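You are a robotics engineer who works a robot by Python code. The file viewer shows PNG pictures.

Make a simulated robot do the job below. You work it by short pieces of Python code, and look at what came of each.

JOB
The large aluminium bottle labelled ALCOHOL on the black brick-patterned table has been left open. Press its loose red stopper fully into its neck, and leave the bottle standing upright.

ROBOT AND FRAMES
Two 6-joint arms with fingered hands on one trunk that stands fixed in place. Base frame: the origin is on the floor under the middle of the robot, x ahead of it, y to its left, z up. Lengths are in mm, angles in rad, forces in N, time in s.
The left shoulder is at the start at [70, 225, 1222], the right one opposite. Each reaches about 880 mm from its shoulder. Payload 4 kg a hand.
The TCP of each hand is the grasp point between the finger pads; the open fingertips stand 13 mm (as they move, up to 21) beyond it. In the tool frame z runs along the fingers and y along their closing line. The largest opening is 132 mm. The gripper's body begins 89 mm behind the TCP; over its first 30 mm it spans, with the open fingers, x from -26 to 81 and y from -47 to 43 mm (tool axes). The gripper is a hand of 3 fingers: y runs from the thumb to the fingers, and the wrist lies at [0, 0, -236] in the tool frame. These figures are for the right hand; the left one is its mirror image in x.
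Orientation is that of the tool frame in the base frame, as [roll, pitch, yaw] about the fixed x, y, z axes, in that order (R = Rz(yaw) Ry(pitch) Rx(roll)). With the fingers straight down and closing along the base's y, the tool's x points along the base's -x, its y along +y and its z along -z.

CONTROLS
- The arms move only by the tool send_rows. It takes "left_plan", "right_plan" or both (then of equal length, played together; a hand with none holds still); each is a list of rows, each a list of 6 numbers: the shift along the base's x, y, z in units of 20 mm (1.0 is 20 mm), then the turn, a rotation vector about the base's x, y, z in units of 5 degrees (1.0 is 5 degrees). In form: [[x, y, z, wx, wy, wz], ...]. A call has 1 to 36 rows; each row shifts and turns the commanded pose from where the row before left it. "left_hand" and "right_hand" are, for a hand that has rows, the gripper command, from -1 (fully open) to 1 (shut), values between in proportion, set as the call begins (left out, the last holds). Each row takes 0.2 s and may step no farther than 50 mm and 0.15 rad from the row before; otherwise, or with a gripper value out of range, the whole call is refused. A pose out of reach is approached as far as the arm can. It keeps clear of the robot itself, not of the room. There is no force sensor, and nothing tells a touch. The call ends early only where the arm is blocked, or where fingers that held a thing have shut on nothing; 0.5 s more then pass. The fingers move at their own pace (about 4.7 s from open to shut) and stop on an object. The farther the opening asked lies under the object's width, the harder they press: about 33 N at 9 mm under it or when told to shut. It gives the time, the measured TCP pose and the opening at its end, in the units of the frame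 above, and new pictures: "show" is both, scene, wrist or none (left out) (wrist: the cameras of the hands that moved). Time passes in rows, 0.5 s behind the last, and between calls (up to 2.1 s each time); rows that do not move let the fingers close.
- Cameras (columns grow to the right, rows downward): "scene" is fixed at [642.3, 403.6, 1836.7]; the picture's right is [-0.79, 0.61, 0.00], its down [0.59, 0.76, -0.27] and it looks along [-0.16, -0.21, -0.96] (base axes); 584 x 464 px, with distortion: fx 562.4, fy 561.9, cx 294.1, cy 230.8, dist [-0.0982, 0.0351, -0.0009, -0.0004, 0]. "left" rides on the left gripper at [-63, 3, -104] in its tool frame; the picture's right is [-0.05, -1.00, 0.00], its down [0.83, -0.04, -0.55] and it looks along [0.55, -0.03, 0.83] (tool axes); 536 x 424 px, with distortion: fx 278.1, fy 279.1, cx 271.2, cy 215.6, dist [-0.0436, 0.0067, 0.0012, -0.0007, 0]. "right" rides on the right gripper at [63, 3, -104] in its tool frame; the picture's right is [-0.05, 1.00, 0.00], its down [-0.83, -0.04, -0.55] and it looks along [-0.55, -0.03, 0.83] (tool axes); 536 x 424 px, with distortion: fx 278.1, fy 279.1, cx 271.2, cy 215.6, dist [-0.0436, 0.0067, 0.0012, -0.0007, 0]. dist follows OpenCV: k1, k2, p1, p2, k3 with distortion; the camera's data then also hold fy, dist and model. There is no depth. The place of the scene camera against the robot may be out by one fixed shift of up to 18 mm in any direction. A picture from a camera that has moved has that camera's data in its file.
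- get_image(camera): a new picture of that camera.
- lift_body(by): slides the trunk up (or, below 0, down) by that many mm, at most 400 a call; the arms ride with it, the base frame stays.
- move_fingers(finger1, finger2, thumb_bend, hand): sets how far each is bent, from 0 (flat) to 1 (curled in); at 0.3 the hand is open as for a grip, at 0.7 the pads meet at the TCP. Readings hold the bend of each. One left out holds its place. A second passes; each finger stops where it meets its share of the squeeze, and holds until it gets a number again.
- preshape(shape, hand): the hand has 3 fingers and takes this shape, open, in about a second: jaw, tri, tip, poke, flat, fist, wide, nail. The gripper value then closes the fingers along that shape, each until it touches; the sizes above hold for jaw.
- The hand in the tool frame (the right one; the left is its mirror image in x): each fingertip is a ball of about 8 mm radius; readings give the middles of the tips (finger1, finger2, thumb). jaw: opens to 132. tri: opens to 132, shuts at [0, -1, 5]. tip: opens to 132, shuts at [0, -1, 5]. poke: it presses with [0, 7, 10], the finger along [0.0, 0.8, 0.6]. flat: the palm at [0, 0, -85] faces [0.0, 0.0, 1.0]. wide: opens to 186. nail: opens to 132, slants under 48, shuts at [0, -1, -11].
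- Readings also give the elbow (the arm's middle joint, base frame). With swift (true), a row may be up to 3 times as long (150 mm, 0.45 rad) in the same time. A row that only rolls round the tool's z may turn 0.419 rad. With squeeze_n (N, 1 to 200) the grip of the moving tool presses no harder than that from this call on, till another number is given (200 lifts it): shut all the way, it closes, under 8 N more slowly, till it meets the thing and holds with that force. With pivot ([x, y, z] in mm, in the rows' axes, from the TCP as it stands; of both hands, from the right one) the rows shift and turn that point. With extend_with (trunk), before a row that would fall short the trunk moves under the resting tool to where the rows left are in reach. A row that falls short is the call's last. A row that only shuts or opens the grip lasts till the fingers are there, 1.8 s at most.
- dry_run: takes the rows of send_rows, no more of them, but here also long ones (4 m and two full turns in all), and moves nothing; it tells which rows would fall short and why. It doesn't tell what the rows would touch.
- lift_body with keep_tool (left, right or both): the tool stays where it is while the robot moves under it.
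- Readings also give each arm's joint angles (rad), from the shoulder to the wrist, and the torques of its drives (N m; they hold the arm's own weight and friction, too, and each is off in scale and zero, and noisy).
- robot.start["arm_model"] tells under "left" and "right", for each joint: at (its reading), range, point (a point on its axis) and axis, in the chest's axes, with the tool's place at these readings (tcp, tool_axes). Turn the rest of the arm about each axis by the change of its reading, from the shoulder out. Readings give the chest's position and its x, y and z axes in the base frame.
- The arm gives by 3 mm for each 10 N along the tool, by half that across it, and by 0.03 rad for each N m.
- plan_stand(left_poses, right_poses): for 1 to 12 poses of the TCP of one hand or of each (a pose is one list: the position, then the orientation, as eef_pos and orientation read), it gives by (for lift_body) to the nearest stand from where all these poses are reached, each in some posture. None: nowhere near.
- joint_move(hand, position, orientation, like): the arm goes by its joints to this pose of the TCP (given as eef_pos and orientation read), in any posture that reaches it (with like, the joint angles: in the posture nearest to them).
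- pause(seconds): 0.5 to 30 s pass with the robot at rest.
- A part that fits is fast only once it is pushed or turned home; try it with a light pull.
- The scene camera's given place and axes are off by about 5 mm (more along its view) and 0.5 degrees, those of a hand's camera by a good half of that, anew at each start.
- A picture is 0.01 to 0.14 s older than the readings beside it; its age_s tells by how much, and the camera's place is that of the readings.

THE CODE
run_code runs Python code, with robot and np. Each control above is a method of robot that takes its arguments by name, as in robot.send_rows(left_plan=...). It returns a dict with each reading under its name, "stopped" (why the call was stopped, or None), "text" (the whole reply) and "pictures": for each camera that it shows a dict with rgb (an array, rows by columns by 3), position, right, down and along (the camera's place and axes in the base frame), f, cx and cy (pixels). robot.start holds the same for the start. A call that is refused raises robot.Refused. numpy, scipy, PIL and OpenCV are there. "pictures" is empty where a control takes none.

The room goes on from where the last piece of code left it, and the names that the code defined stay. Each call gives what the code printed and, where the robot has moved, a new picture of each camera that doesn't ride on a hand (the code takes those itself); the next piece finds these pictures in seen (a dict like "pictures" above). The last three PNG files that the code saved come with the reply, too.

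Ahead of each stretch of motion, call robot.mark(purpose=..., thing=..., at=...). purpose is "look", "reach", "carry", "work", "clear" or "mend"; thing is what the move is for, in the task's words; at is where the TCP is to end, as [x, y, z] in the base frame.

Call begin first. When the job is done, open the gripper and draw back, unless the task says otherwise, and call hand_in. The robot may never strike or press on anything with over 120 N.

Request:
begin()

```text
The code runs in /workdir/runs/start0.
time: 0.0
left_eef_pos: [547.9, 225.0, 1205.7]
left_orientation: [-3.141, -0.003, 3.141]
left_opening: 131.8
left_shape: jaw
left_bend: [0.3, 0.3, 0.3]
left_fingertips: [[-12.0, 73.5, 4.4], [12.0, 73.4, 4.8], [0.2, -74.9, 4.1]]
left_joint angles: [2.796, 0.0, 0.0, 1.52, 0.0, -1.258, 1.571]
left_joint torques: [15.47, 1.1, -0.34, -4.57, 0.02, -0.03, 0.17]
left_elbow: [206.9, 223.6, 1514.5]
right_eef_pos: [642.8, -82.2, 1112.3]
right_orientation: [-3.137, 0.003, 3.133]
right_opening: 131.8
right_shape: jaw
right_bend: [0.3, 0.3, 0.3]
right_fingertips: [[11.7, 74.4, 5.3], [-12.5, 73.5, 5.0], [-0.2, -75.3, 4.2]]
right_joint angles: [2.367, -0.288, 0.0, 1.066, 0.206, -1.265, -1.415]
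right_joint torques: [15.85, 3.17, -0.66, -5.46, 0.42, 0.01, 0.01]
right_elbow: [307.4, -132.9, 1422.2]
trunk travel left (down, up): [-755.0, 85.0]
chest position: [23.9, -0.3, 1220.4]
chest axes: [[0.9998, -0.0001, -0.0192], [0.0001, 1.0, -0.0001], [0.0192, 0.0001, 0.9998]]
at 0 s; pictures: scene
```

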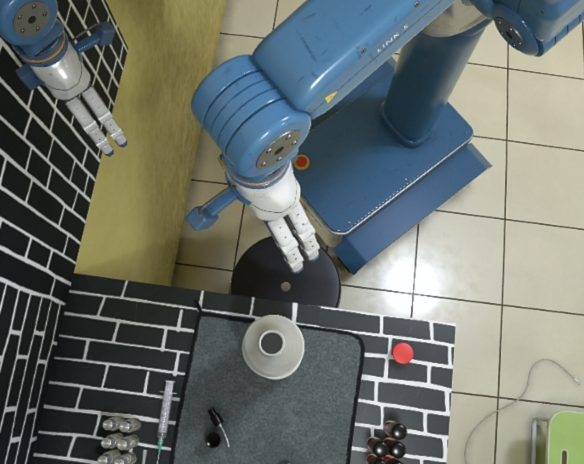

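```python
from PIL import Image
import cv2
print(robot.start.keys())
print(robot.start['arm_model'])
P={}
for c in ['scene','left','right']:
    r=robot.get_image(camera=c)
    p=r['pictures'][c]; P[c]=p
    print(c,{k:v for k,v in p.items() if k!='rgb'})
    Image.fromarray(p['rgb']).resize((p['rgb'].shape[1]*2,p['rgb'].shape[0]*2),Image.LANCZOS).save(c+'.png')
```

```text
dict_keys(['stopped', 'text', 'time', 'left_eef_pos', 'left_orientation', 'left_opening', 'left_shape', 'left_bend', 'left_fingertips', 'left_joint angles', 'left_joint torques', 'left_elbow', 'right_eef_pos', 'right_orientation', 'right_opening', 'right_shape', 'right_bend', 'right_fingertips', 'right_joint angles', 'right_joint torques', 'right_elbow', 'trunk travel left (down, up)', 'chest position', 'chest axes', 'pictures', 'arm_model'])
{'left': {'at': [2.79637, 0.0, 0.0, 1.51966, 0.0, -1.25891, 1.5708], 'range': [[-1.15192, 2.96706], [-0.40143, 2.56563], [0.0, 0.0], [0.03491, 2.51327], [-2.86234, 2.86234], [-2.00713, 2.00713], [-3.00197, 3.00197]], 'point': [[46.5, 154.9, 1.4], [46.5, 224.9, 1.4], [77.5, 224.9, 93.0], [178.2, 224.9, 297.3], [284.1, 224.9, 298.6], [491.9, 224.9, 240.0], [493.9, 224.9, 185.1]], 'axis': [[0.0, -1.0, -0.0001], [-0.9473, 0.0, 0.3203], [0.0, 0.0, 0.0], [0.0, 1.0, 0.0], [-0.9624, 0.0, 0.2715], [0.0, -1.0, -0.0001], [-0.037, -0.0001, 0.9993]], 'slides': [False, False, False, False, False, False, False], 'tcp': [500.6, 225.0, 3.8], 'tool_axes': [[-0.9993, 0.0001, -0.037], [0.0001, 1.0, 0.0001], [0.037, 0.0001, -0.9993]]}, 'right': {'at': [2.36614, -0.28833, 0.0, 1.06605, 0.20647, -1.26571, -1.41476], 'range': [[-1.15192, 2.96706], [-0.40143, 2.56563], [0.0, 0.0], [0.03491, 2.51327], [-2.86234, 2.86234], [-2.00713, 2.00713], [-3.00197, 3.00197]], 'point': [[46.5, -155.1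, 1.3], [46.5, -225.1, 1.3], [110.2, -197.5, 68.8], [280.5, -133.4, 205.7], [384.3, -111.9, 207.2], [590.4, -82.2, 150.3], [592.5, -82.4, 95.4]], 'axis': [[0.0, -1.0, -0.0001], [0.7274, 0.0, -0.6862], [0.0, 0.0, 0.0], [-0.1951, 0.9587, -0.2068], [0.9548, 0.1375, -0.2635], [0.145, -0.9894, 0.0093], [0.0395, -0.0036, -0.9992]], 'slides': [False, False, False, False, False, False, False], 'tcp': [599.7, -83.1, -85.8], 'tool_axes': [[-0.9992, 0.0102, -0.0395], [0.0103, 0.9999, -0.0032], [0.0395, -0.0036, -0.9992]]}}
scene {'position': array([ 642.3,  403.6, 1836.7]), 'right': array([-0.7937,  0.6083,  0.    ]), 'down': array([ 0.5858,  0.7644, -0.2693]), 'along': array([-0.1638, -0.2138, -0.9631]), 'f': 562.4, 'cx': 294.1, 'cy': 230.8, 'fy': 561.9, 'dist': array([-0.0982,  0.0351, -0.0009, -0.0004,  0.    ]), 'model': 'radial', 'age_s': 0.042}
left {'position': array([ 609.2,  229. , 1308.5]), 'right': array([ 5.160e-02, -9.987e-01, -9.000e-04]), 'down': array([-0.8299, -0.0435,  0.5562]), 'along': array([-0.5555, -0.0279, -0.831 ]), 'f': 278.1, 'cx': 271.2, 'cy': 215.6, 'fy': 279.1, 'dist': array([-0.0436,  0.0067,  0.0012, -0.0007,  0.    ]), 'model': 'radial', 'age_s': 0.035}
right {'position': array([ 581.3,  -78. , 1216. ]), 'right': array([ 0.0633,  0.998 , -0.003 ]), 'down': array([ 0.8299, -0.051 ,  0.5556]), 'along': array([ 0.5544, -0.0377, -0.8314]), 'f': 278.1, 'cx': 271.2, 'cy': 215.6, 'fy': 279.1, 'dist': array([-0.0436,  0.0067,  0.0012, -0.0007,  0.    ]), 'model': 'radial', 'age_s': 0.042}
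at 0 s; pictures: scene.png, left.png, right.png
```

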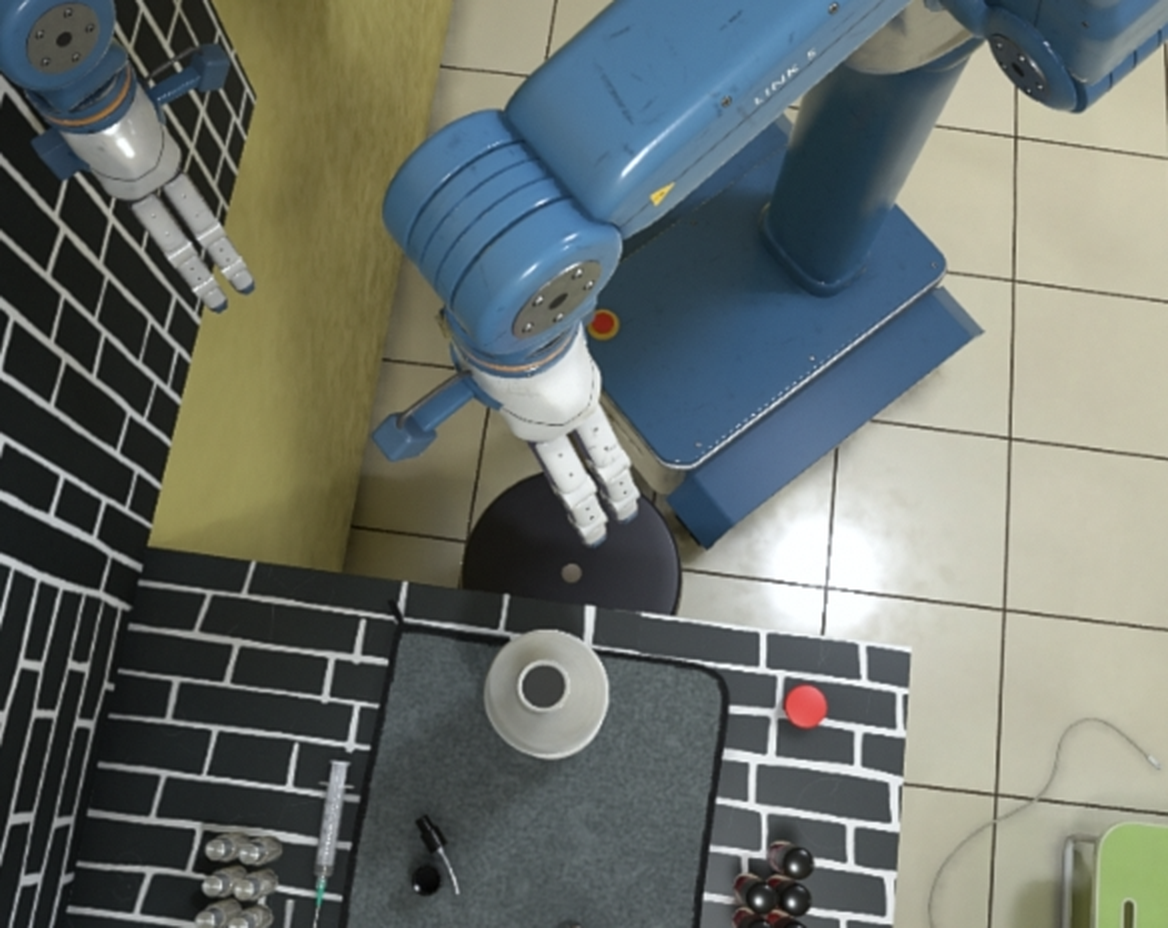

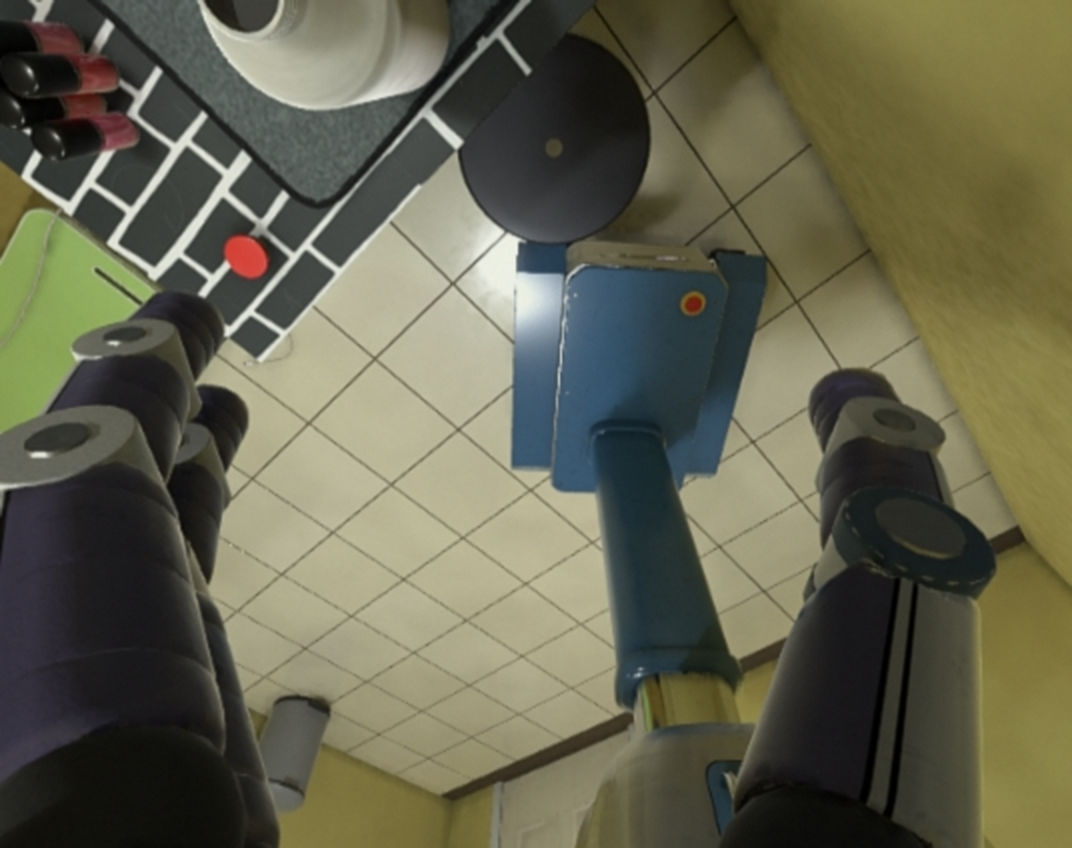

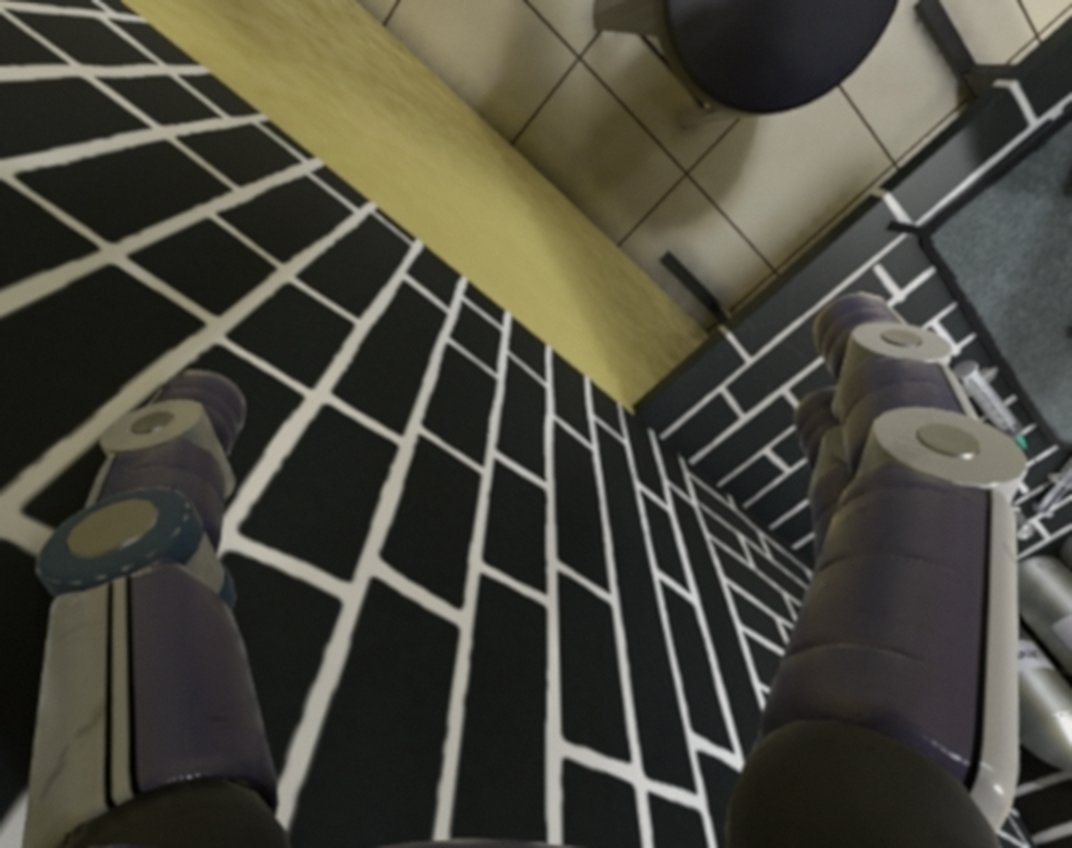

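```python
def K(p): return np.array([[p['f'],0,p['cx']],[0,p.get('fy',p['f']),p['cy']],[0,0,1]])
def Rm(p):
    M=np.array([p['right'],p['down'],p['along']],float)
    u,s,vt=np.linalg.svd(M); return u@vt
def ray(p,uv):
    n=cv2.undistortPoints(np.array([[uv]],float),K(p),np.array(p['dist'],float))[0,0]
    d=Rm(p).T@np.array([n[0],n[1],1]); return d/np.linalg.norm(d)
def proj(p,X):
    X=np.atleast_2d(np.array(X,float))
    Xc=(Rm(p)@(X-p['position']).T).T
    uv,_=cv2.projectPoints(Xc,np.zeros(3),np.zeros(3),K(p),np.array(p['dist'],float))
    return uv[:,0]
def tri(obs):
    A=np.zeros((3,3));b=np.zeros(3)
    for p,uv in obs:
        d=ray(p,uv);M=np.eye(3)-np.outer(d,d);A+=M;b+=M@p['position']
    X=np.linalg.solve(A,b)
    return X,[np.linalg.norm(np.cross(X-p['position'],ray(p,uv))) for p,uv in obs]
def onz(p,uv,z):
    d=ray(p,uv);return p['position']+d*(z-p['position'][2])/d[2]
def crop(p,box,s,name):
    im=Image.fromarray(p['rgb']).crop(box); im=im.resize((im.width*s,im.height*s),Image.BICUBIC); im.save(name)
crop(P['scene'],(230,300,460,400),5,'a.png')
crop(P['left'],(70,0,270,190),5,'b.png')
print(tri([(P['scene'],(402.7,353)),(P['left'],(123,128))]))
print(tri([(P['scene'],(455,324)),(P['left'],(130,180))]))
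print(tri([(P['scene'],(271.5,342.5)),(P['left'],(122,0))]))
```

```text
(array([458.39357516, 475.03142277, 836.77268036]), [np.float64(1.885192120357784), np.float64(1.8851921203577633)])
(array([345.78511349, 496.81775149, 813.62232465]), [np.float64(3.1917582447049835), np.float64(3.191758244705003)])
(array([ 628.12610268,  338.50009437, 1058.86525857]), [np.float64(2.8853897856315904), np.float64(2.885389785631596)])
at 0 s; pictures: a.png, b.png
```

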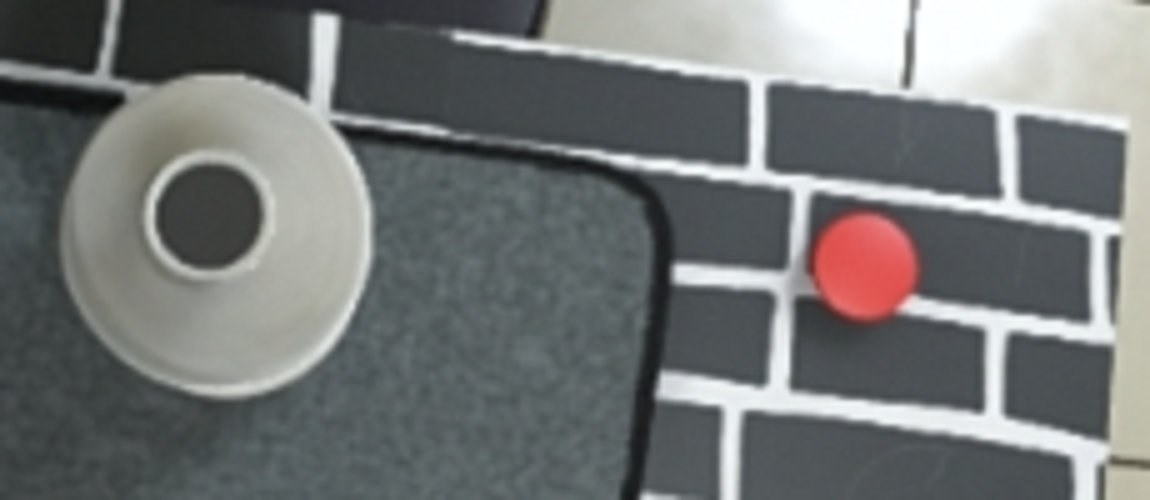

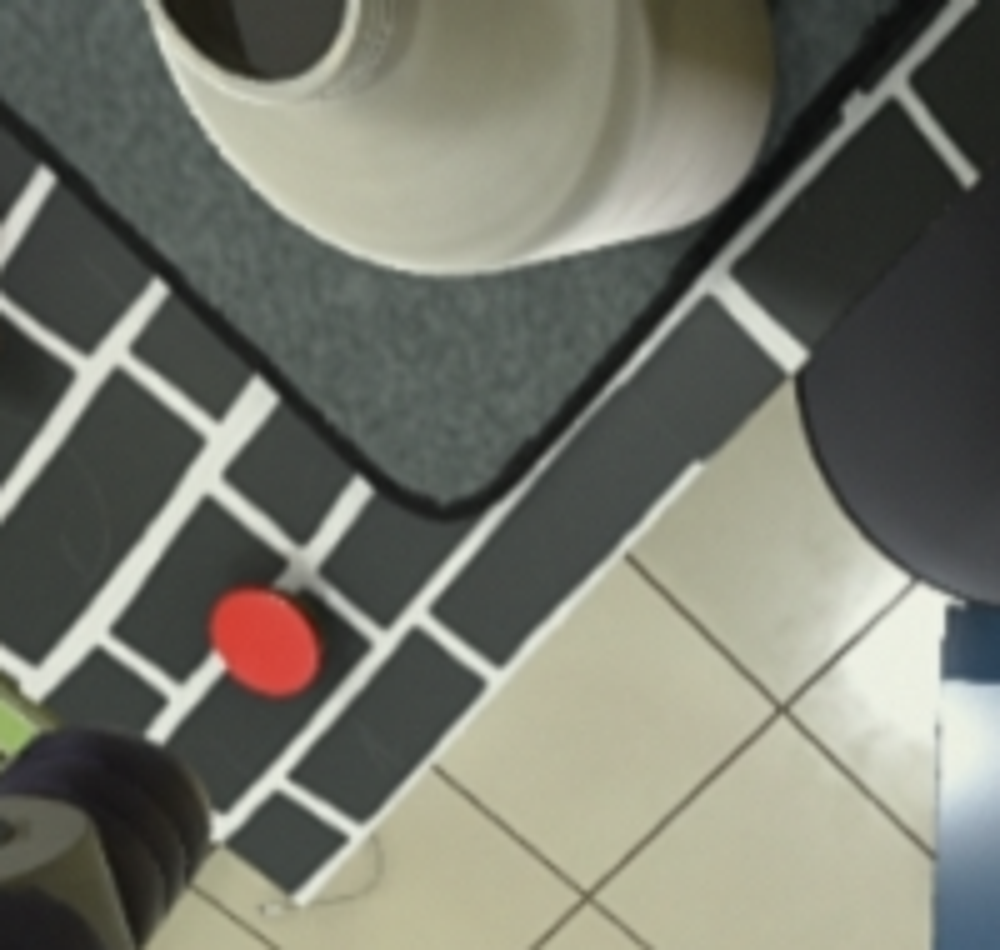

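```python
S=P['scene'];L=P['left']
def a2(u,v): return (230+(u+.5)/5-.5,300+(v+.5)/5-.5)
def b2(u,v): return (70+(u+.5)/5-.5,(v+.5)/5-.5)
pairs=[((1128,120),(298,902)),((1005,108),(358,832)),((1012,207),(277,787)),((758,80),(500,677)),((757,175),(420,615)),((802,183),(385,640)),((995,332),(180,697)),((995,420),(100,637)),((778,398),(210,478)),((790,283),(302,567)),((730,398),(222,440)),((325,15),(800,365)),((320,115),(718,280)),((1102,225),(222,830))]
for a,b in pairs:
    X,e=tri([(S,a2(*a)),(L,b2(*b))]);print(X.round(1),np.round(e,1))
print('polish',tri([(S,(398,431)),(L,(24,70))]),tri([(S,(378,448)),(L,(10,37))]))
print(robot.plan_stand(left_poses=[[458,475,830,np.pi,0,np.pi],[458,475,950,np.pi,0,np.pi],[628,338,1150,np.pi,0,np.pi],[628,338,1040,np.pi,0,np.pi]])['text'])
crop(L,(100,105,150,150),20,'a.png')
crop(S,(380,335,425,375),20,'b.png')
```

```text
[346.6 496.5 816.7] [3.9 3.9]
[379.9 464.9 820.1] [3.4 3.4]
[399.3 492.4 820.7] [1.2 1.2]
[443.9 401.3 821.8] [2.4 2.4]
[465.1 427.1 820.5] [1.7 1.7]
[455.8 439.4 823.8] [2.8 2.8]
[431.8 522.4 817.3] [0.9 0.9]
[452.3 545.9 817. ] [1.4 1.4]
[508.1 492.1 817.3] [1.1 1.1]
[480.9 463.6 824.2] [1.8 1.8]
[522.1 481.  825.4] [0.7 0.7]
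[554.  289.1 846.2] [0.6 0.6]
[575.5 314.9 833.5] [0. 0.]
[378.9 518.1 819.7] [2.7 2.7]
polish (array([554.28371839, 560.20271521, 900.84439577]), [np.float64(0.8010576384477267), np.float64(0.8010576384474195)]) (array([594.43190494, 560.15316739, 903.81713823]), [np.float64(0.8823316375112862), np.float64(0.8823316375112382)])
by: 0.0
at 0 s; pictures: scene, a.png, b.png
```

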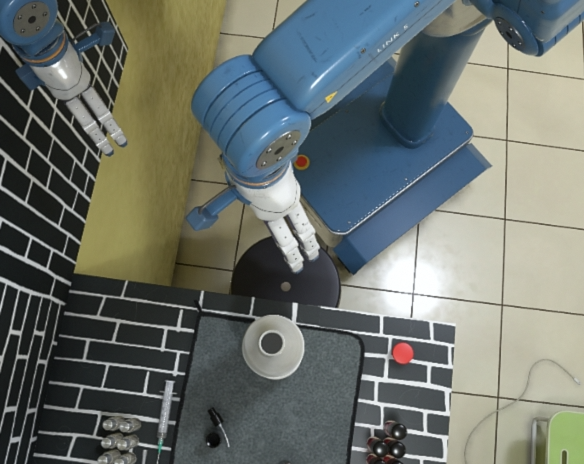

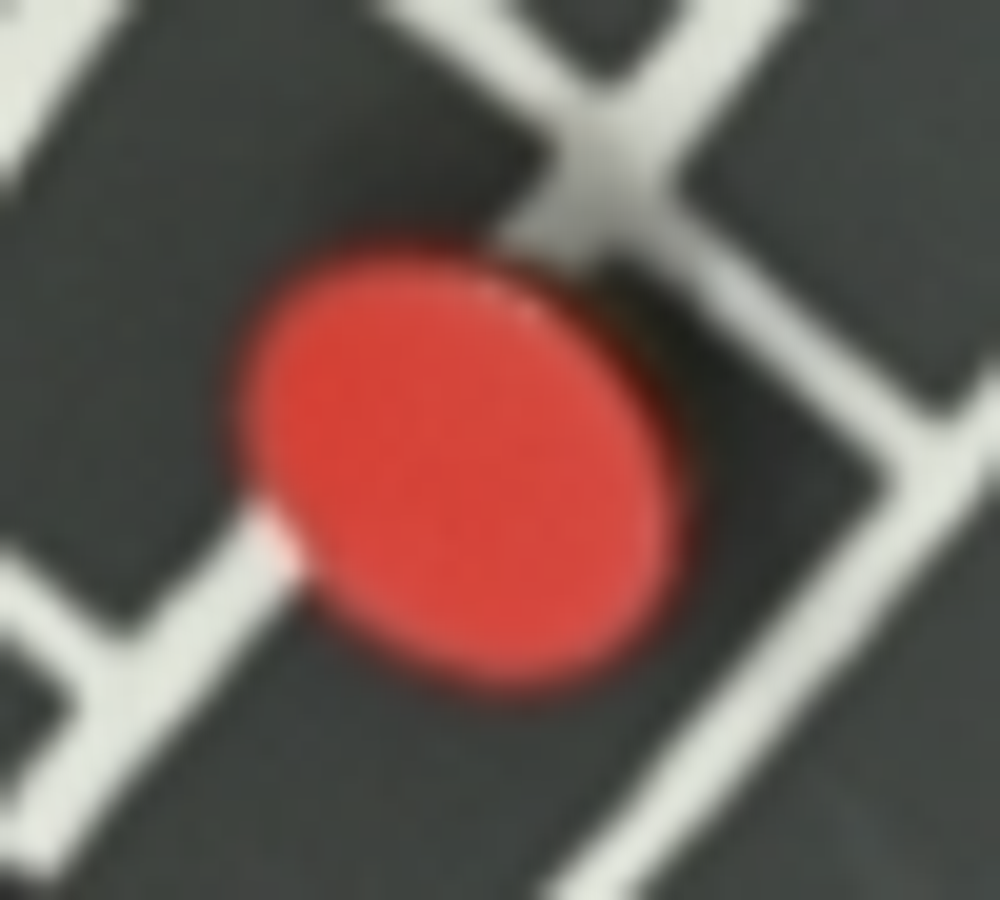

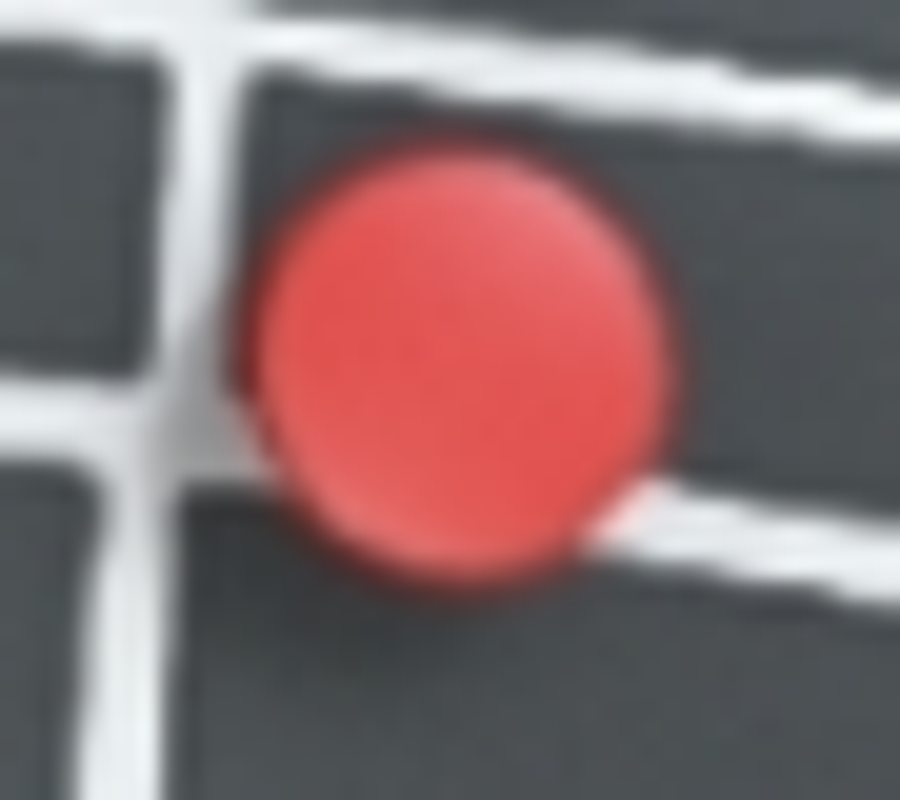

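```python
from scipy.spatial.transform import Rotation as Ro
RD=np.diag([-1.,1,-1])
st=robot.start
def pose(r): return np.array(r['left_eef_pos'],float),Ro.from_euler('xyz',r['left_orientation']).as_matrix()
def rows_from(pts,rot=np.zeros(3)):
    d=np.diff(np.array(pts,float),axis=0); w=np.linalg.norm(d,axis=1); w=w/w.sum() if w.sum()>0 else np.ones(len(d))/len(d)
    return [list(map(float,np.r_[di/20,rot*wi/np.radians(5)])) for di,wi in zip(d,w)]
def bez(ctrl,n):
    from math import comb
    c=np.array(ctrl,float);m=len(c)-1;t=np.linspace(0,1,n+1);t=0.3*t+0.7*(t*t*(3-2*t))
    return sum(comb(m,i)*((1-t)**(m-i)*t**i)[:,None]*c[i] for i in range(m+1))
def show(p,name,s=2): Image.fromarray(p['rgb']).resize((p['rgb'].shape[1]*s,p['rgb'].shape[0]*s),Image.LANCZOS).save(name)
def rep(r):
    for k in ['stopped','time','left_eef_pos','left_orientation','left_opening','left_bend','left_fingertips','left_joint angles','left_joint torques','chest position']: print(k,r.get(k))
p0,R0=pose(st)
cmd=np.array([459,472,925.])
pts=bez([p0,[500,340,1190],[459,472,1080],cmd],16)
rows=rows_from(pts,Ro.from_matrix(RD@R0.T).as_rotvec())
print(robot.dry_run(left_plan=rows)['text'])
robot.mark(purpose='reach',thing='red stopper',at=cmd.tolist())
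r1=robot.send_rows(left_plan=rows,left_hand=0.0,show='wrist');rep(r1)
L1=r1['pictures']['left'];show(L1,'a.png')
```

```text
every row is in reach
left fingertips at the last pose, as now bent (base frame): [[468.0, 546.0, 919.0], [444.0, 546.0, 919.0], [456.0, 397.0, 920.0]]
stopped None
time 4.5
left_eef_pos [457.2, 471.3, 924.7]
left_orientation [-3.141, -0.003, 3.14]
left_opening 64.6
left_bend [0.5, 0.5, 0.5]
left_fingertips [[-11.8, 40.3, 5.0], [12.4, 40.0, 5.3], [-0.6, -42.2, 3.8]]
left_joint angles [2.646, 1.094, 0.0, 1.805, -1.229, -0.963, 1.824]
left_joint torques [11.34, -8.89, -0.41, -2.13, 0.1, 0.04, 0.11]
chest position [23.5, -0.2, 1220.4]
at 4 s; pictures: scene, a.png
```

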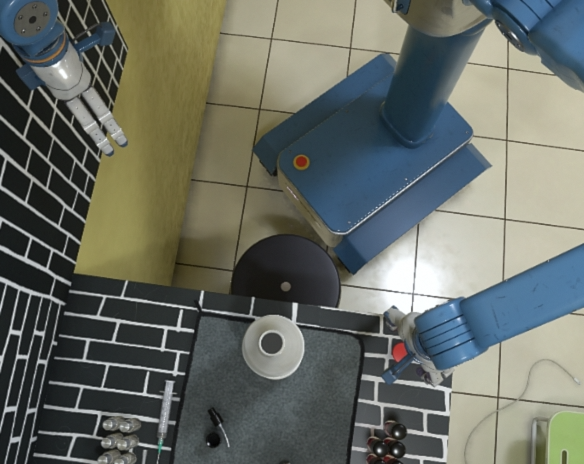

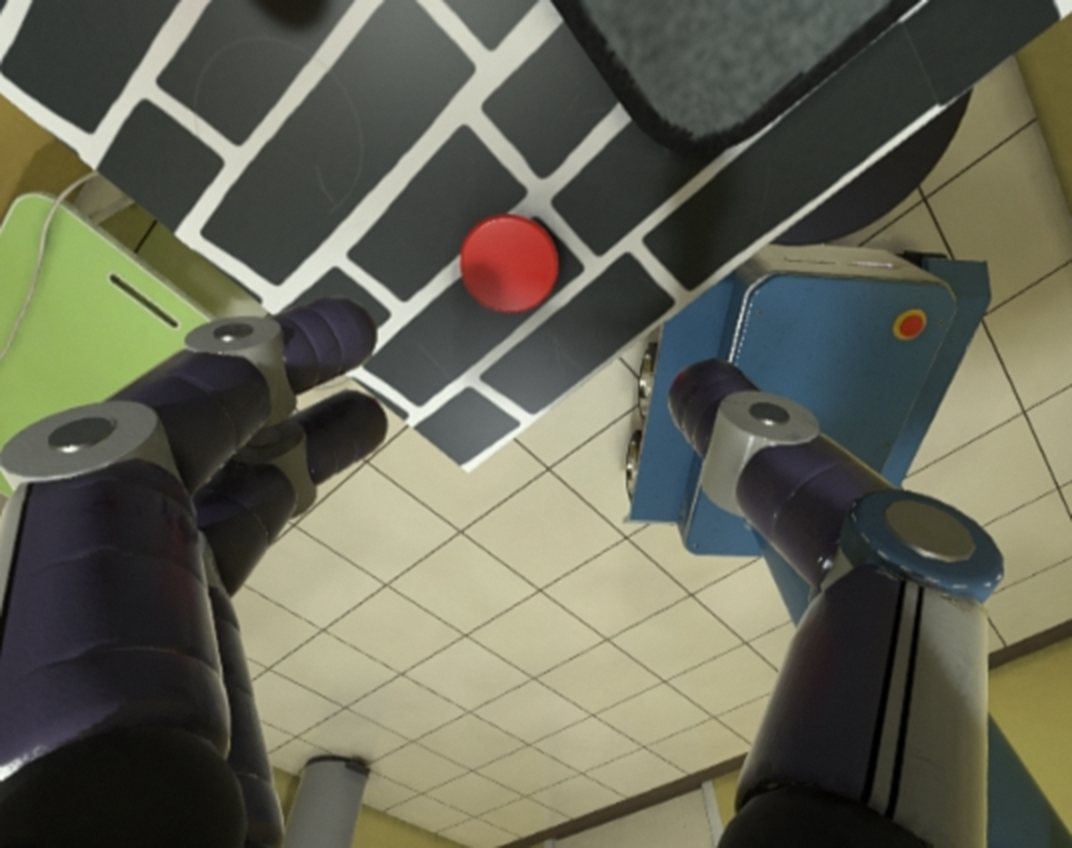

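```python
def h(u,v): return ((u+.5)/2-.5,(v+.5)/2-.5)
l1=[(468,471),(527,421),(472,378),(685,298),(632,243),(592,265),(342,262),(281,300),(470,107),(540,190),(480,75),None,None,(413,412)]
l1=[(468,471),(527,421),(472,378),(685,298),(632,243),(592,265),(402,312),(340,261),(470,107),(540,190),(487,62),None,None,(413,412)]
for (a,b),c in zip(pairs,l1):
    if c is None: continue
    X,e=tri([(L,b2(*b)),(L1,h(*c))]);print(X.round(1),np.round(e,1))
def redc(p):
    im=p['rgb'].astype(float);m=((im[...,0]>1.6*im[...,1]+10)&(im[...,0]>1.6*im[...,2]+10)).astype(np.uint8)
    cs,_=cv2.findContours(m,cv2.RETR_EXTERNAL,cv2.CHAIN_APPROX_NONE)
    return [(c[:,0],cv2.fitEllipse(c)) for c in cs if len(c)>30]
for p in (S,L,L1): print([np.round(np.r_[e[0],e[1],e[2]],1) for c,e in redc(p)])
crop(L1,(215,90,295,170),12,'a.png')
```

```text
[343.4 504.9 804.7] [0.8 0.8]
[373.  476.  800.8] [1.2 1.2]
[393.  503.  800.9] [1. 1.]
[437.6 410.4 798.4] [0.8 0.8]
[459.5 436.5 798.3] [0.8 0.8]
[449.2 451.9 796.8] [0.9 0.9]
[426.3 532.1 801.9] [0.8 0.8]
[447.9 555.6 802.6] [1.1 1.1]
[504.9 502.  798.9] [0.5 0.5]
[477.2 475.  801.3] [0.5 0.5]
[518.3 495.5 797.9] [0.5 0.5]
[370.6 533.  795.7] [0.2 0.2]
[array([402.2, 352.9,  20.2,  21.6, 145.9])]
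[array([123. , 127.8,  18.9,  24.7, 135.1]), array([ 45.5,  56.3,  16.3,  31.4, 111.6]), array([ 40. ,  32.2,  14.4,  37.3, 114.9]), array([ 30.2,  17.9,   3.7,  17.1, 103.5])]
[array([254.4, 131.1,  47.9,  50.2, 121.7])]
at 4 s; pictures: a.png
```

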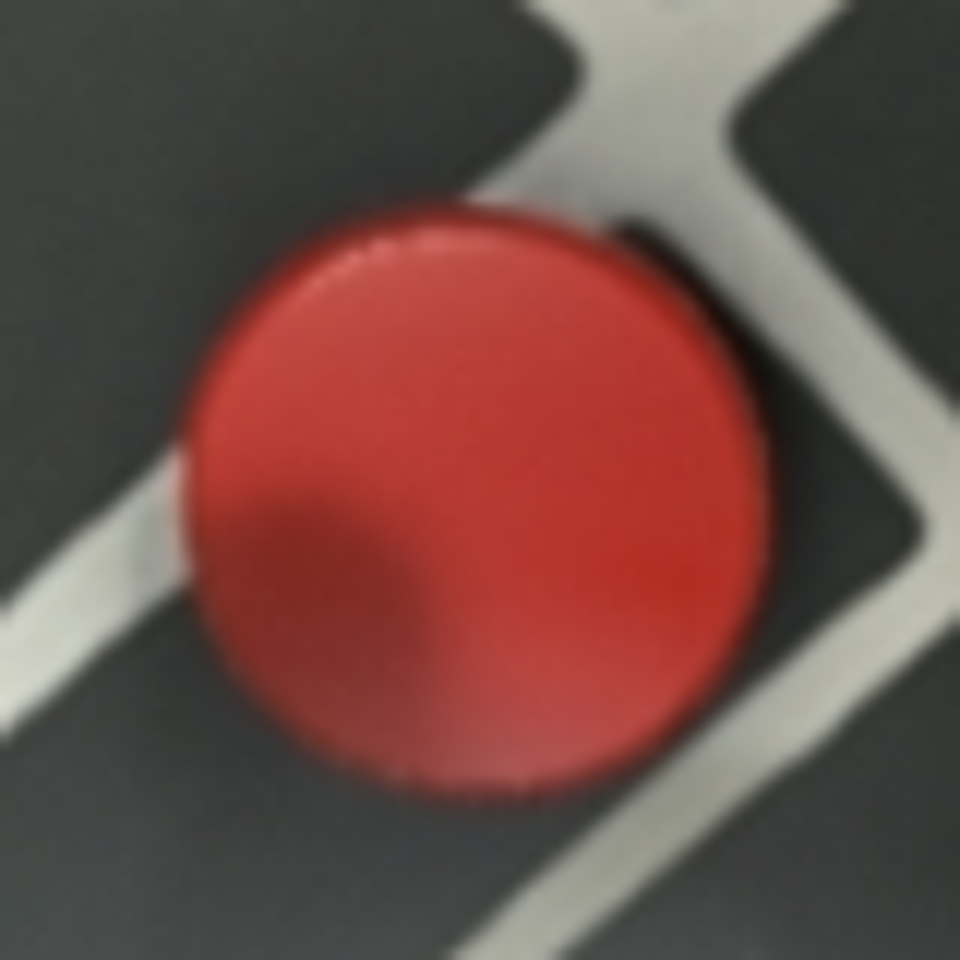

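```python
print(tri([(L,(123,127.8)),(L1,(254.4,131.1))]))
from scipy.optimize import least_squares
def rect(p,z,x0=320,x1=760,y0=200,y1=660,res=1.0):
    xs=np.arange(x0,x1,res);ys=np.arange(y0,y1,res)
    X,Y=np.meshgrid(xs,ys);Pw=np.c_[X.ravel(),Y.ravel(),np.full(X.size,z)]
    uv=proj(p,Pw).reshape(*X.shape,2).astype(np.float32)
    return cv2.remap(p['rgb'],uv[...,0],uv[...,1],cv2.INTER_CUBIC)
ims=[rect(p,800) for p in (S,L,L1)]
Image.fromarray(np.hstack(ims)).save('a.png')
```

```text
(array([454.05335038, 485.65269923, 817.05927637]), [np.float64(0.34282299229164603), np.float64(0.34282299229163754)])
at 4 s; pictures: a.png
```

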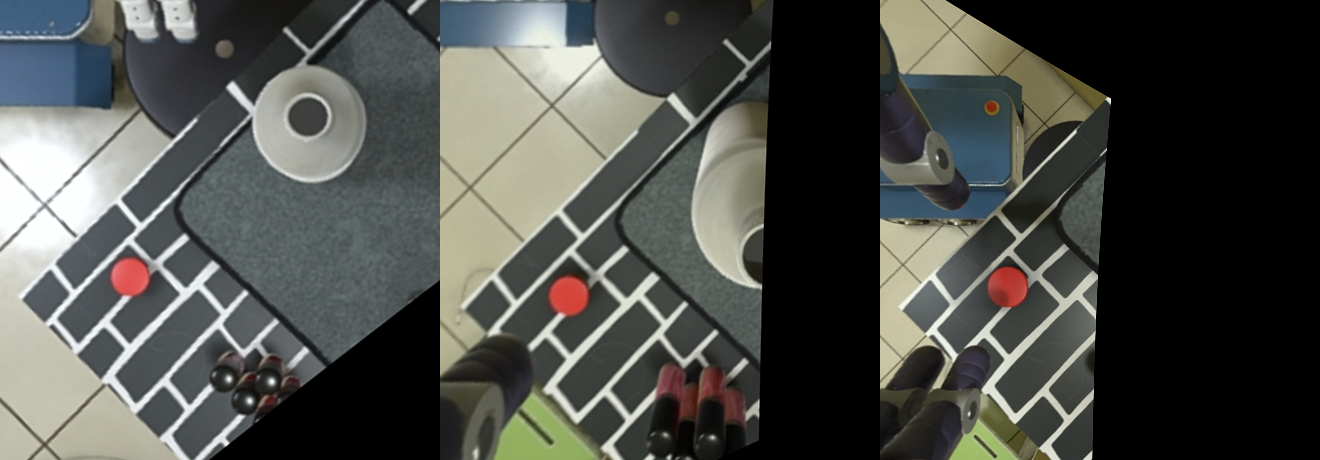

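```python
def ball_outline(p,C,r,n=60):
    d=C-p['position'];D=np.linalg.norm(d);d/=D
    a=np.cross(d,[0,1,0.1]);a/=np.linalg.norm(a);b=np.cross(d,a)
    t=np.linspace(0,2*np.pi,n);rr=r*np.sqrt(1-r*r/D/D)
    return proj(p,C-d*r*r/D+rr*(np.cos(t)[:,None]*a+np.sin(t)[:,None]*b))
def overlay(p,box,s,curves,gam=0.6):
    im=(255*(p['rgb']/255.)**gam).astype(np.uint8)
    im=np.array(Image.fromarray(im).crop(box).resize(((box[2]-box[0])*s,(box[3]-box[1])*s),Image.BICUBIC))
    for c in curves:
        q=(np.array(c)-box[:2]+.5)*s-.5
        for x in q: cv2.circle(im,(int(round(x[0])),int(round(x[1]))),1,(0,255,0),-1)
    return im
def tips(r):
    p,R=pose(r);return p+np.array(r['left_fingertips'])@R.T
c0=[ball_outline(L,C,8) for C in tips(st)];c1=[ball_outline(L1,C,8) for C in tips(r1)]
A=np.hstack([overlay(L,(50,135,150,235),6,c0),overlay(L,(380,150,480,250),6,c0)])
B=np.hstack([overlay(L1,(120,135,220,235),6,c1),overlay(L1,(310,150,410,250),6,c1)])
Image.fromarray(np.vstack([A,B])).save('a.png')
```

```text
at 4 s; pictures: a.png
```

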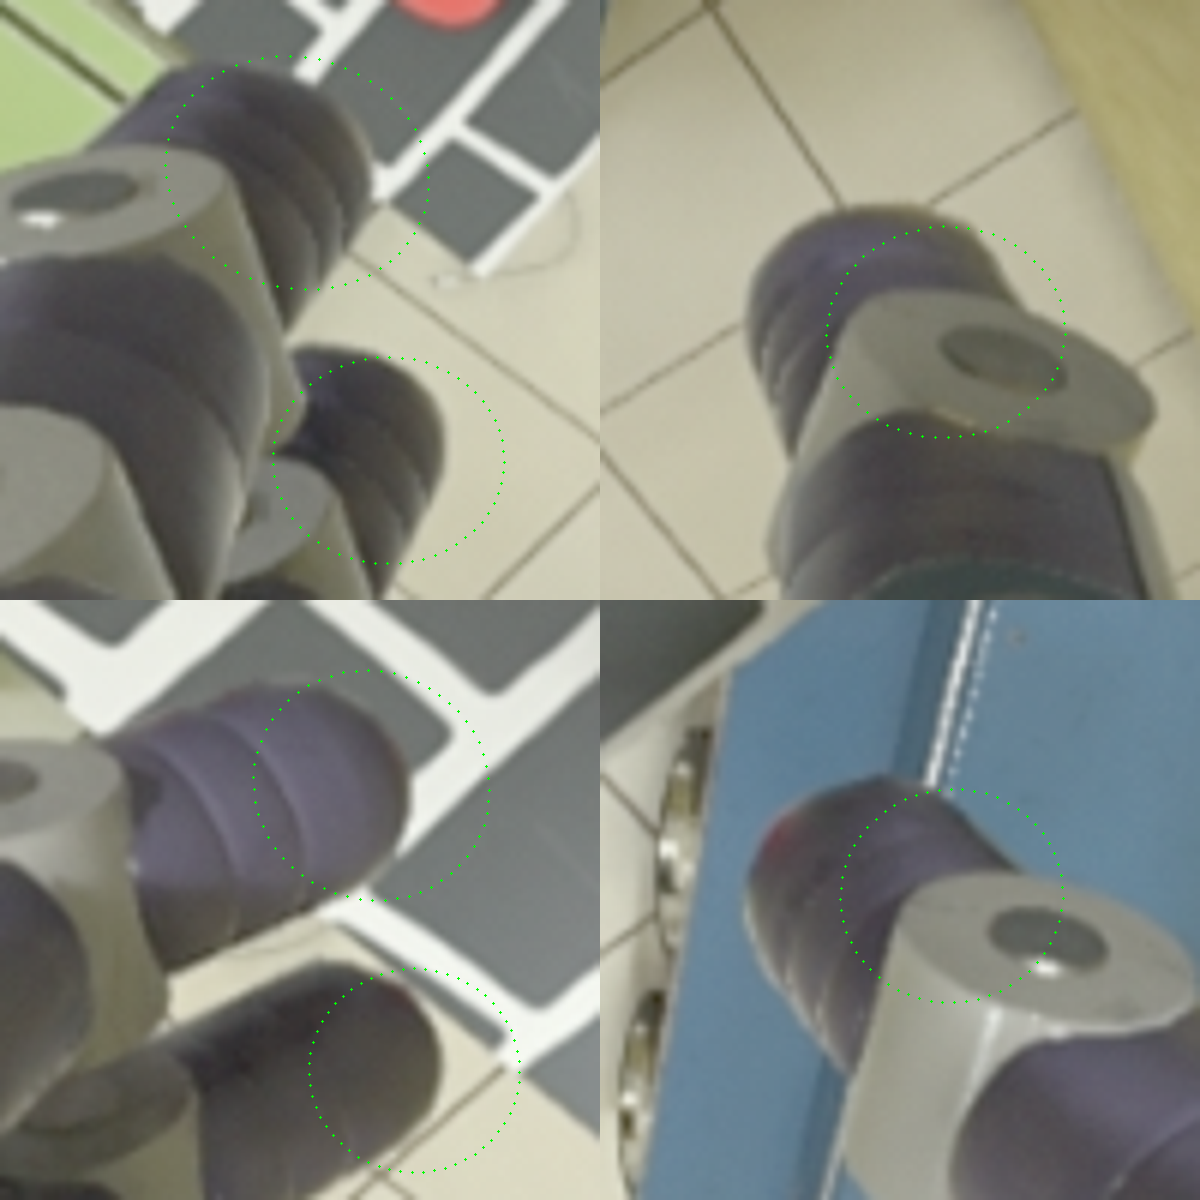

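```python
def cc(box,s,pts,off=(0,0)): return [((u-off[0]+.5)/s-.5+box[0],(v-off[1]+.5)/s-.5+box[1]) for u,v in pts]
sil=[(st,L,[-12,73.6,4.8],cc((50,135),6,[(240,65),(290,75),(330,97),(358,130),(371,175),(366,215)])),
(st,L,[12,73.6,4.8],cc((50,135),6,[(350,349),(390,361),(425,390),(443,435),(438,480)])),
(st,L,[0,-75,4.1],cc((380,150),6,[(748,320),(755,280),(785,240),(830,213),(880,203),(930,208),(970,230)],(600,0))),
(r1,L1,[-12,40.2,5.1],cc((120,135),6,[(290,683),(340,692),(380,722),(405,765),(410,805),(398,850),(365,888)],(0,600))),
(r1,L1,[12,40.2,5.1],cc((120,135),6,[(340,961),(390,977),(425,1015),(442,1065),(432,1115),(400,1150)],(0,600))),
(r1,L1,[0,-42,4],cc((310,150),6,[(745,900),(755,850),(785,812),(830,787),(880,774),(920,783),(755,950)],(600,600)))]
def adj(p,e):
    M=Rm(p);M2=Ro.from_rotvec(e[3:6]).as_matrix()@M
    q=dict(p);q['position']=p['position']+M.T@e[:3];q['right'],q['down'],q['along']=M2;return q
# table matches by patch correlation
g=[cv2.GaussianBlur(cv2.cvtColor(i,cv2.COLOR_RGB2GRAY).astype(np.float32),(0,0),s) for i,s in zip(ims,(0.5,0.5,1.3))]
def match(ga,gb,x,y,w=13,sr=14):
    i,j=int(round(x-320)),int(round(y-200))
    T=ga[j-w:j+w+1,i-w:i+w+1];W=gb[j-w-sr:j+w+sr+1,i-w-sr:i+w+sr+1]
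    if W.shape!=(2*(w+sr)+1,)*2: return None,0
    c=cv2.matchTemplate(W,T,cv2.TM_CCOEFF_NORMED);b,a=np.unravel_index(c.argmax(),c.shape)
    if not(0<a<2*sr and 0<b<2*sr): return None,0
    da=(c[b,a-1]-c[b,a+1])/2/(c[b,a-1]-2*c[b,a]+c[b,a+1]);db=(c[b-1,a]-c[b+1,a])/2/(c[b-1,a]-2*c[b,a]+c[b+1,a])
    return (i+320+a+da-sr,j+200+b+db-sr),c.max()
feat=[]
for x,y in [(349,505),(374,476),(393,503),(438,411),(459,436),(449,452),(426,532),(448,556),(505,502),(479,473),(518,495),(371,533),(426,575),(488,588),(460,615),(554,292),(572,312),(500,445),(530,470),(545,520),(568,495),(606,244),(626,262),(500,415)]:
    o=[('L',L,proj(L,[x,y,800])[0])]
    for nm,p,gg in (('S',S,g[0]),('L',L1,g[2])):
        m,sc=match(g[1],gg,x,y)
        if sc>0.88: o.append((nm,p,proj(p,[*m,800])[0]))
        print((x,y),nm,None if m is None else np.round(np.array(m)-[x,y],1),round(float(sc),2),end=' | ')
    print()
    if len(o)>1: feat.append(((x,y),o))
def resid(v):
    eL,eS,zt,rb=v[:6],v[6:12],v[12],v[13];res=[]
    res+=list(eL[:3]/3)+list(eL[3:]/0.005)+list(eS[:3]/10)+list(eS[3:]/0.009)+[(rb-8)/0.5]
    for k,(xy,o) in enumerate(feat):
        X=[v[14+2*k],v[15+2*k],zt]
        for nm,p,uv in o: res+=list((proj(adj(p,eL if nm=='L' else eS),X)[0]-uv)/0.35)
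    for r,p,t,pts in sil:
        q=adj(p,eL);pp,R=pose(r);C=pp+R@np.array(t,float)
        for uv in pts: res.append((np.linalg.norm(np.cross(C-q['position'],ray(q,uv)))-rb)/0.8)
    return np.array(res)
v0=np.r_[np.zeros(12),800,8,np.array([f[0] for f in feat],float).ravel()]
so=least_squares(resid,v0,loss='soft_l1',x_scale='jac');v=so.x
sd=np.sqrt(np.diag(np.linalg.inv(so.jac.T@so.jac)))
print(v[:14].round(4),sd[:14].round(4),np.sqrt(np.mean(so.fun**2)))
eL,eS=v[:6],v[6:12]
print(tri([(adj(L,eL),(123,127.8)),(adj(L1,eL),(254.4,131.1)),(adj(S,eS),(402.2,352.9))]))
print(so.fun[-38:].round(1))
```

```text
(349, 505) S [ -2.8 -10. ] 0.98 | (349, 505) L [-1.8  0.4] 0.99 | 
(374, 476) S [ -2.  -10.7] 0.96 | (374, 476) L [-1.9  0.2] 0.97 | 
(393, 503) S [ -1.8 -10.4] 0.98 | (393, 503) L [-1.9  0.3] 0.97 | 
(438, 411) S [ -1.3 -11.1] 0.98 | (438, 411) L [-1.3  0.6] 0.84 | 
(459, 436) S [ -1.2 -10.8] 0.99 | (459, 436) L [-1.5  0.3] 0.98 | 
(449, 452) S [ -1.2 -10.9] 0.99 | (449, 452) L [-1.5  0.3] 0.99 | 
(426, 532) S [ -1.2 -10.7] 0.99 | (426, 532) L [-1.7  0.1] 0.99 | 
(448, 556) S [ -1.3 -10.4] 0.99 | (448, 556) L [-1.7  0.2] 0.99 | 
(505, 502) S [ -1.1 -10.3] 0.99 | (505, 502) L [-1.4 -0. ] 0.98 | 
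(479, 473) S [ -1.1 -10.6] 0.97 | (479, 473) L [-1.7  0.4] 0.96 | 
(518, 495) S [ -1.  -10.4] 0.99 | (518, 495) L [-1.4 -0. ] 0.99 | 
(371, 533) S [-2.9 -9.3] 0.53 | (371, 533) L [-3.1  2.2] 0.72 | 
(426, 575) S [  0.7 -13.4] 0.97 | (426, 575) L [-1.7  0.4] 0.98 | 
(488, 588) S [ -1.2 -10.2] 0.99 | (488, 588) L [-1.6  0.3] 0.99 | 
(460, 615) S [ -1.3 -10. ] 0.92 | (460, 615) L [-1.8  0.3] 0.99 | 
(554, 292) S [ -0.6 -12. ] 0.96 | (554, 292) L [-10.8  -2.9] 0.68 | 
(572, 312) S None 0.0 | (572, 312) L None 0.0 | 
(500, 445) S [  0.5 -11.6] 0.99 | (500, 445) L [-0.2 -1.3] 0.99 | 
(530, 470) S [  0.2 -11.6] 0.99 | (530, 470) L [-1.1 -1.3] 0.89 | 
(545, 520) S [ -0.8 -10.2] 0.99 | (545, 520) L [ 10.  -13.2] 0.69 | 
(568, 495) S [  0.6 -11.7] 0.97 | (568, 495) L None 0.0 | 
(606, 244) S [ -0.1 -11.9] 0.98 | (606, 244) L None 0.0 | 
(626, 262) S [  0.1 -11.8] 0.99 | (626, 262) L None 0.0 | 
(500, 415) S [ -0.9 -11. ] 0.99 | (500, 415) L [-2.9  1.1] 0.85 | 
[ 6.257600e+00 -6.722000e-01 -9.088000e-01  9.100000e-03  2.000000e-03
 -3.900000e-03  2.391500e+00  1.176600e+00  4.753000e+00  1.700000e-03
 -3.400000e-03 -5.100000e-03  8.018484e+02  8.454400e+00] [2.9450e-01 4.1770e-01 9.4110e-01 2.8000e-03 1.3000e-03 2.9000e-03
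 6.5235e+00 6.4210e+00 2.5472e+00 6.4000e-03 6.2000e-03 3.4000e-03
 1.1879e+00 2.9910e-01] 0.707958991702458
(array([452.72396365, 479.68479516, 818.27583986]), [np.float64(0.34123141416027536), np.float64(0.549480886346982), np.float64(0.2190605586549105)])
[-1.  -0.3  0.4  0.8  0.8  0.8  0.4  0.8  0.8  0.4 -0.1 -0.5 -0.3 -0.2
  0.1  0.6  1.3  1.6 -1.9 -1.5 -1.2 -0.8 -0.4  0.1  0.5 -0.5 -0.8 -1.1
 -0.8 -0.4 -0.2  0.4  0.3  0.1 -0.   0.7  0.9  0.8]
at 4 s; pictures: none, as the robot has not moved
```

```python
p1,R1=pose(r1)
tg=np.array([453,479,823.])
pts=bez([p1,[453,479,880],tg],7)
robot.mark(purpose='reach',thing='red stopper',at=tg.tolist())
r2=robot.send_rows(left_plan=rows_from(pts),show='wrist');rep(r2)
L2=r2['pictures']['left'];show(L2,'a.png')
q=adj(L2,eL)
def circ(C,r,n=72,R=np.eye(3)):
    t=np.linspace(0,2*np.pi,n);return np.array(C)+r*np.c_[np.cos(t),np.sin(t),0*t]@R.T
Image.fromarray(overlay(L2,(130,120,390,260),5,[ball_outline(q,C,8.4) for C in tips(r2)]+[proj(q,circ([452.7,479.7,818.3],19))])).save('b.png')
```

```text
stopped None
time 6.3
left_eef_pos [451.8, 479.6, 823.1]
left_orientation [-3.138, -0.003, -3.141]
left_opening 64.6
left_bend [0.5, 0.5, 0.5]
left_fingertips [[-11.8, 40.3, 5.0], [12.4, 40.0, 5.3], [-0.6, -42.2, 3.8]]
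left_joint angles [2.253, 0.948, 0.0, 1.686, -1.075, -0.606, 1.728]
left_joint torques [14.57, -4.93, -0.39, -1.83, -0.06, -0.04, 0.19]
chest position [23.9, -0.3, 1220.4]
at 6 s; pictures: scene, a.png, b.png
```

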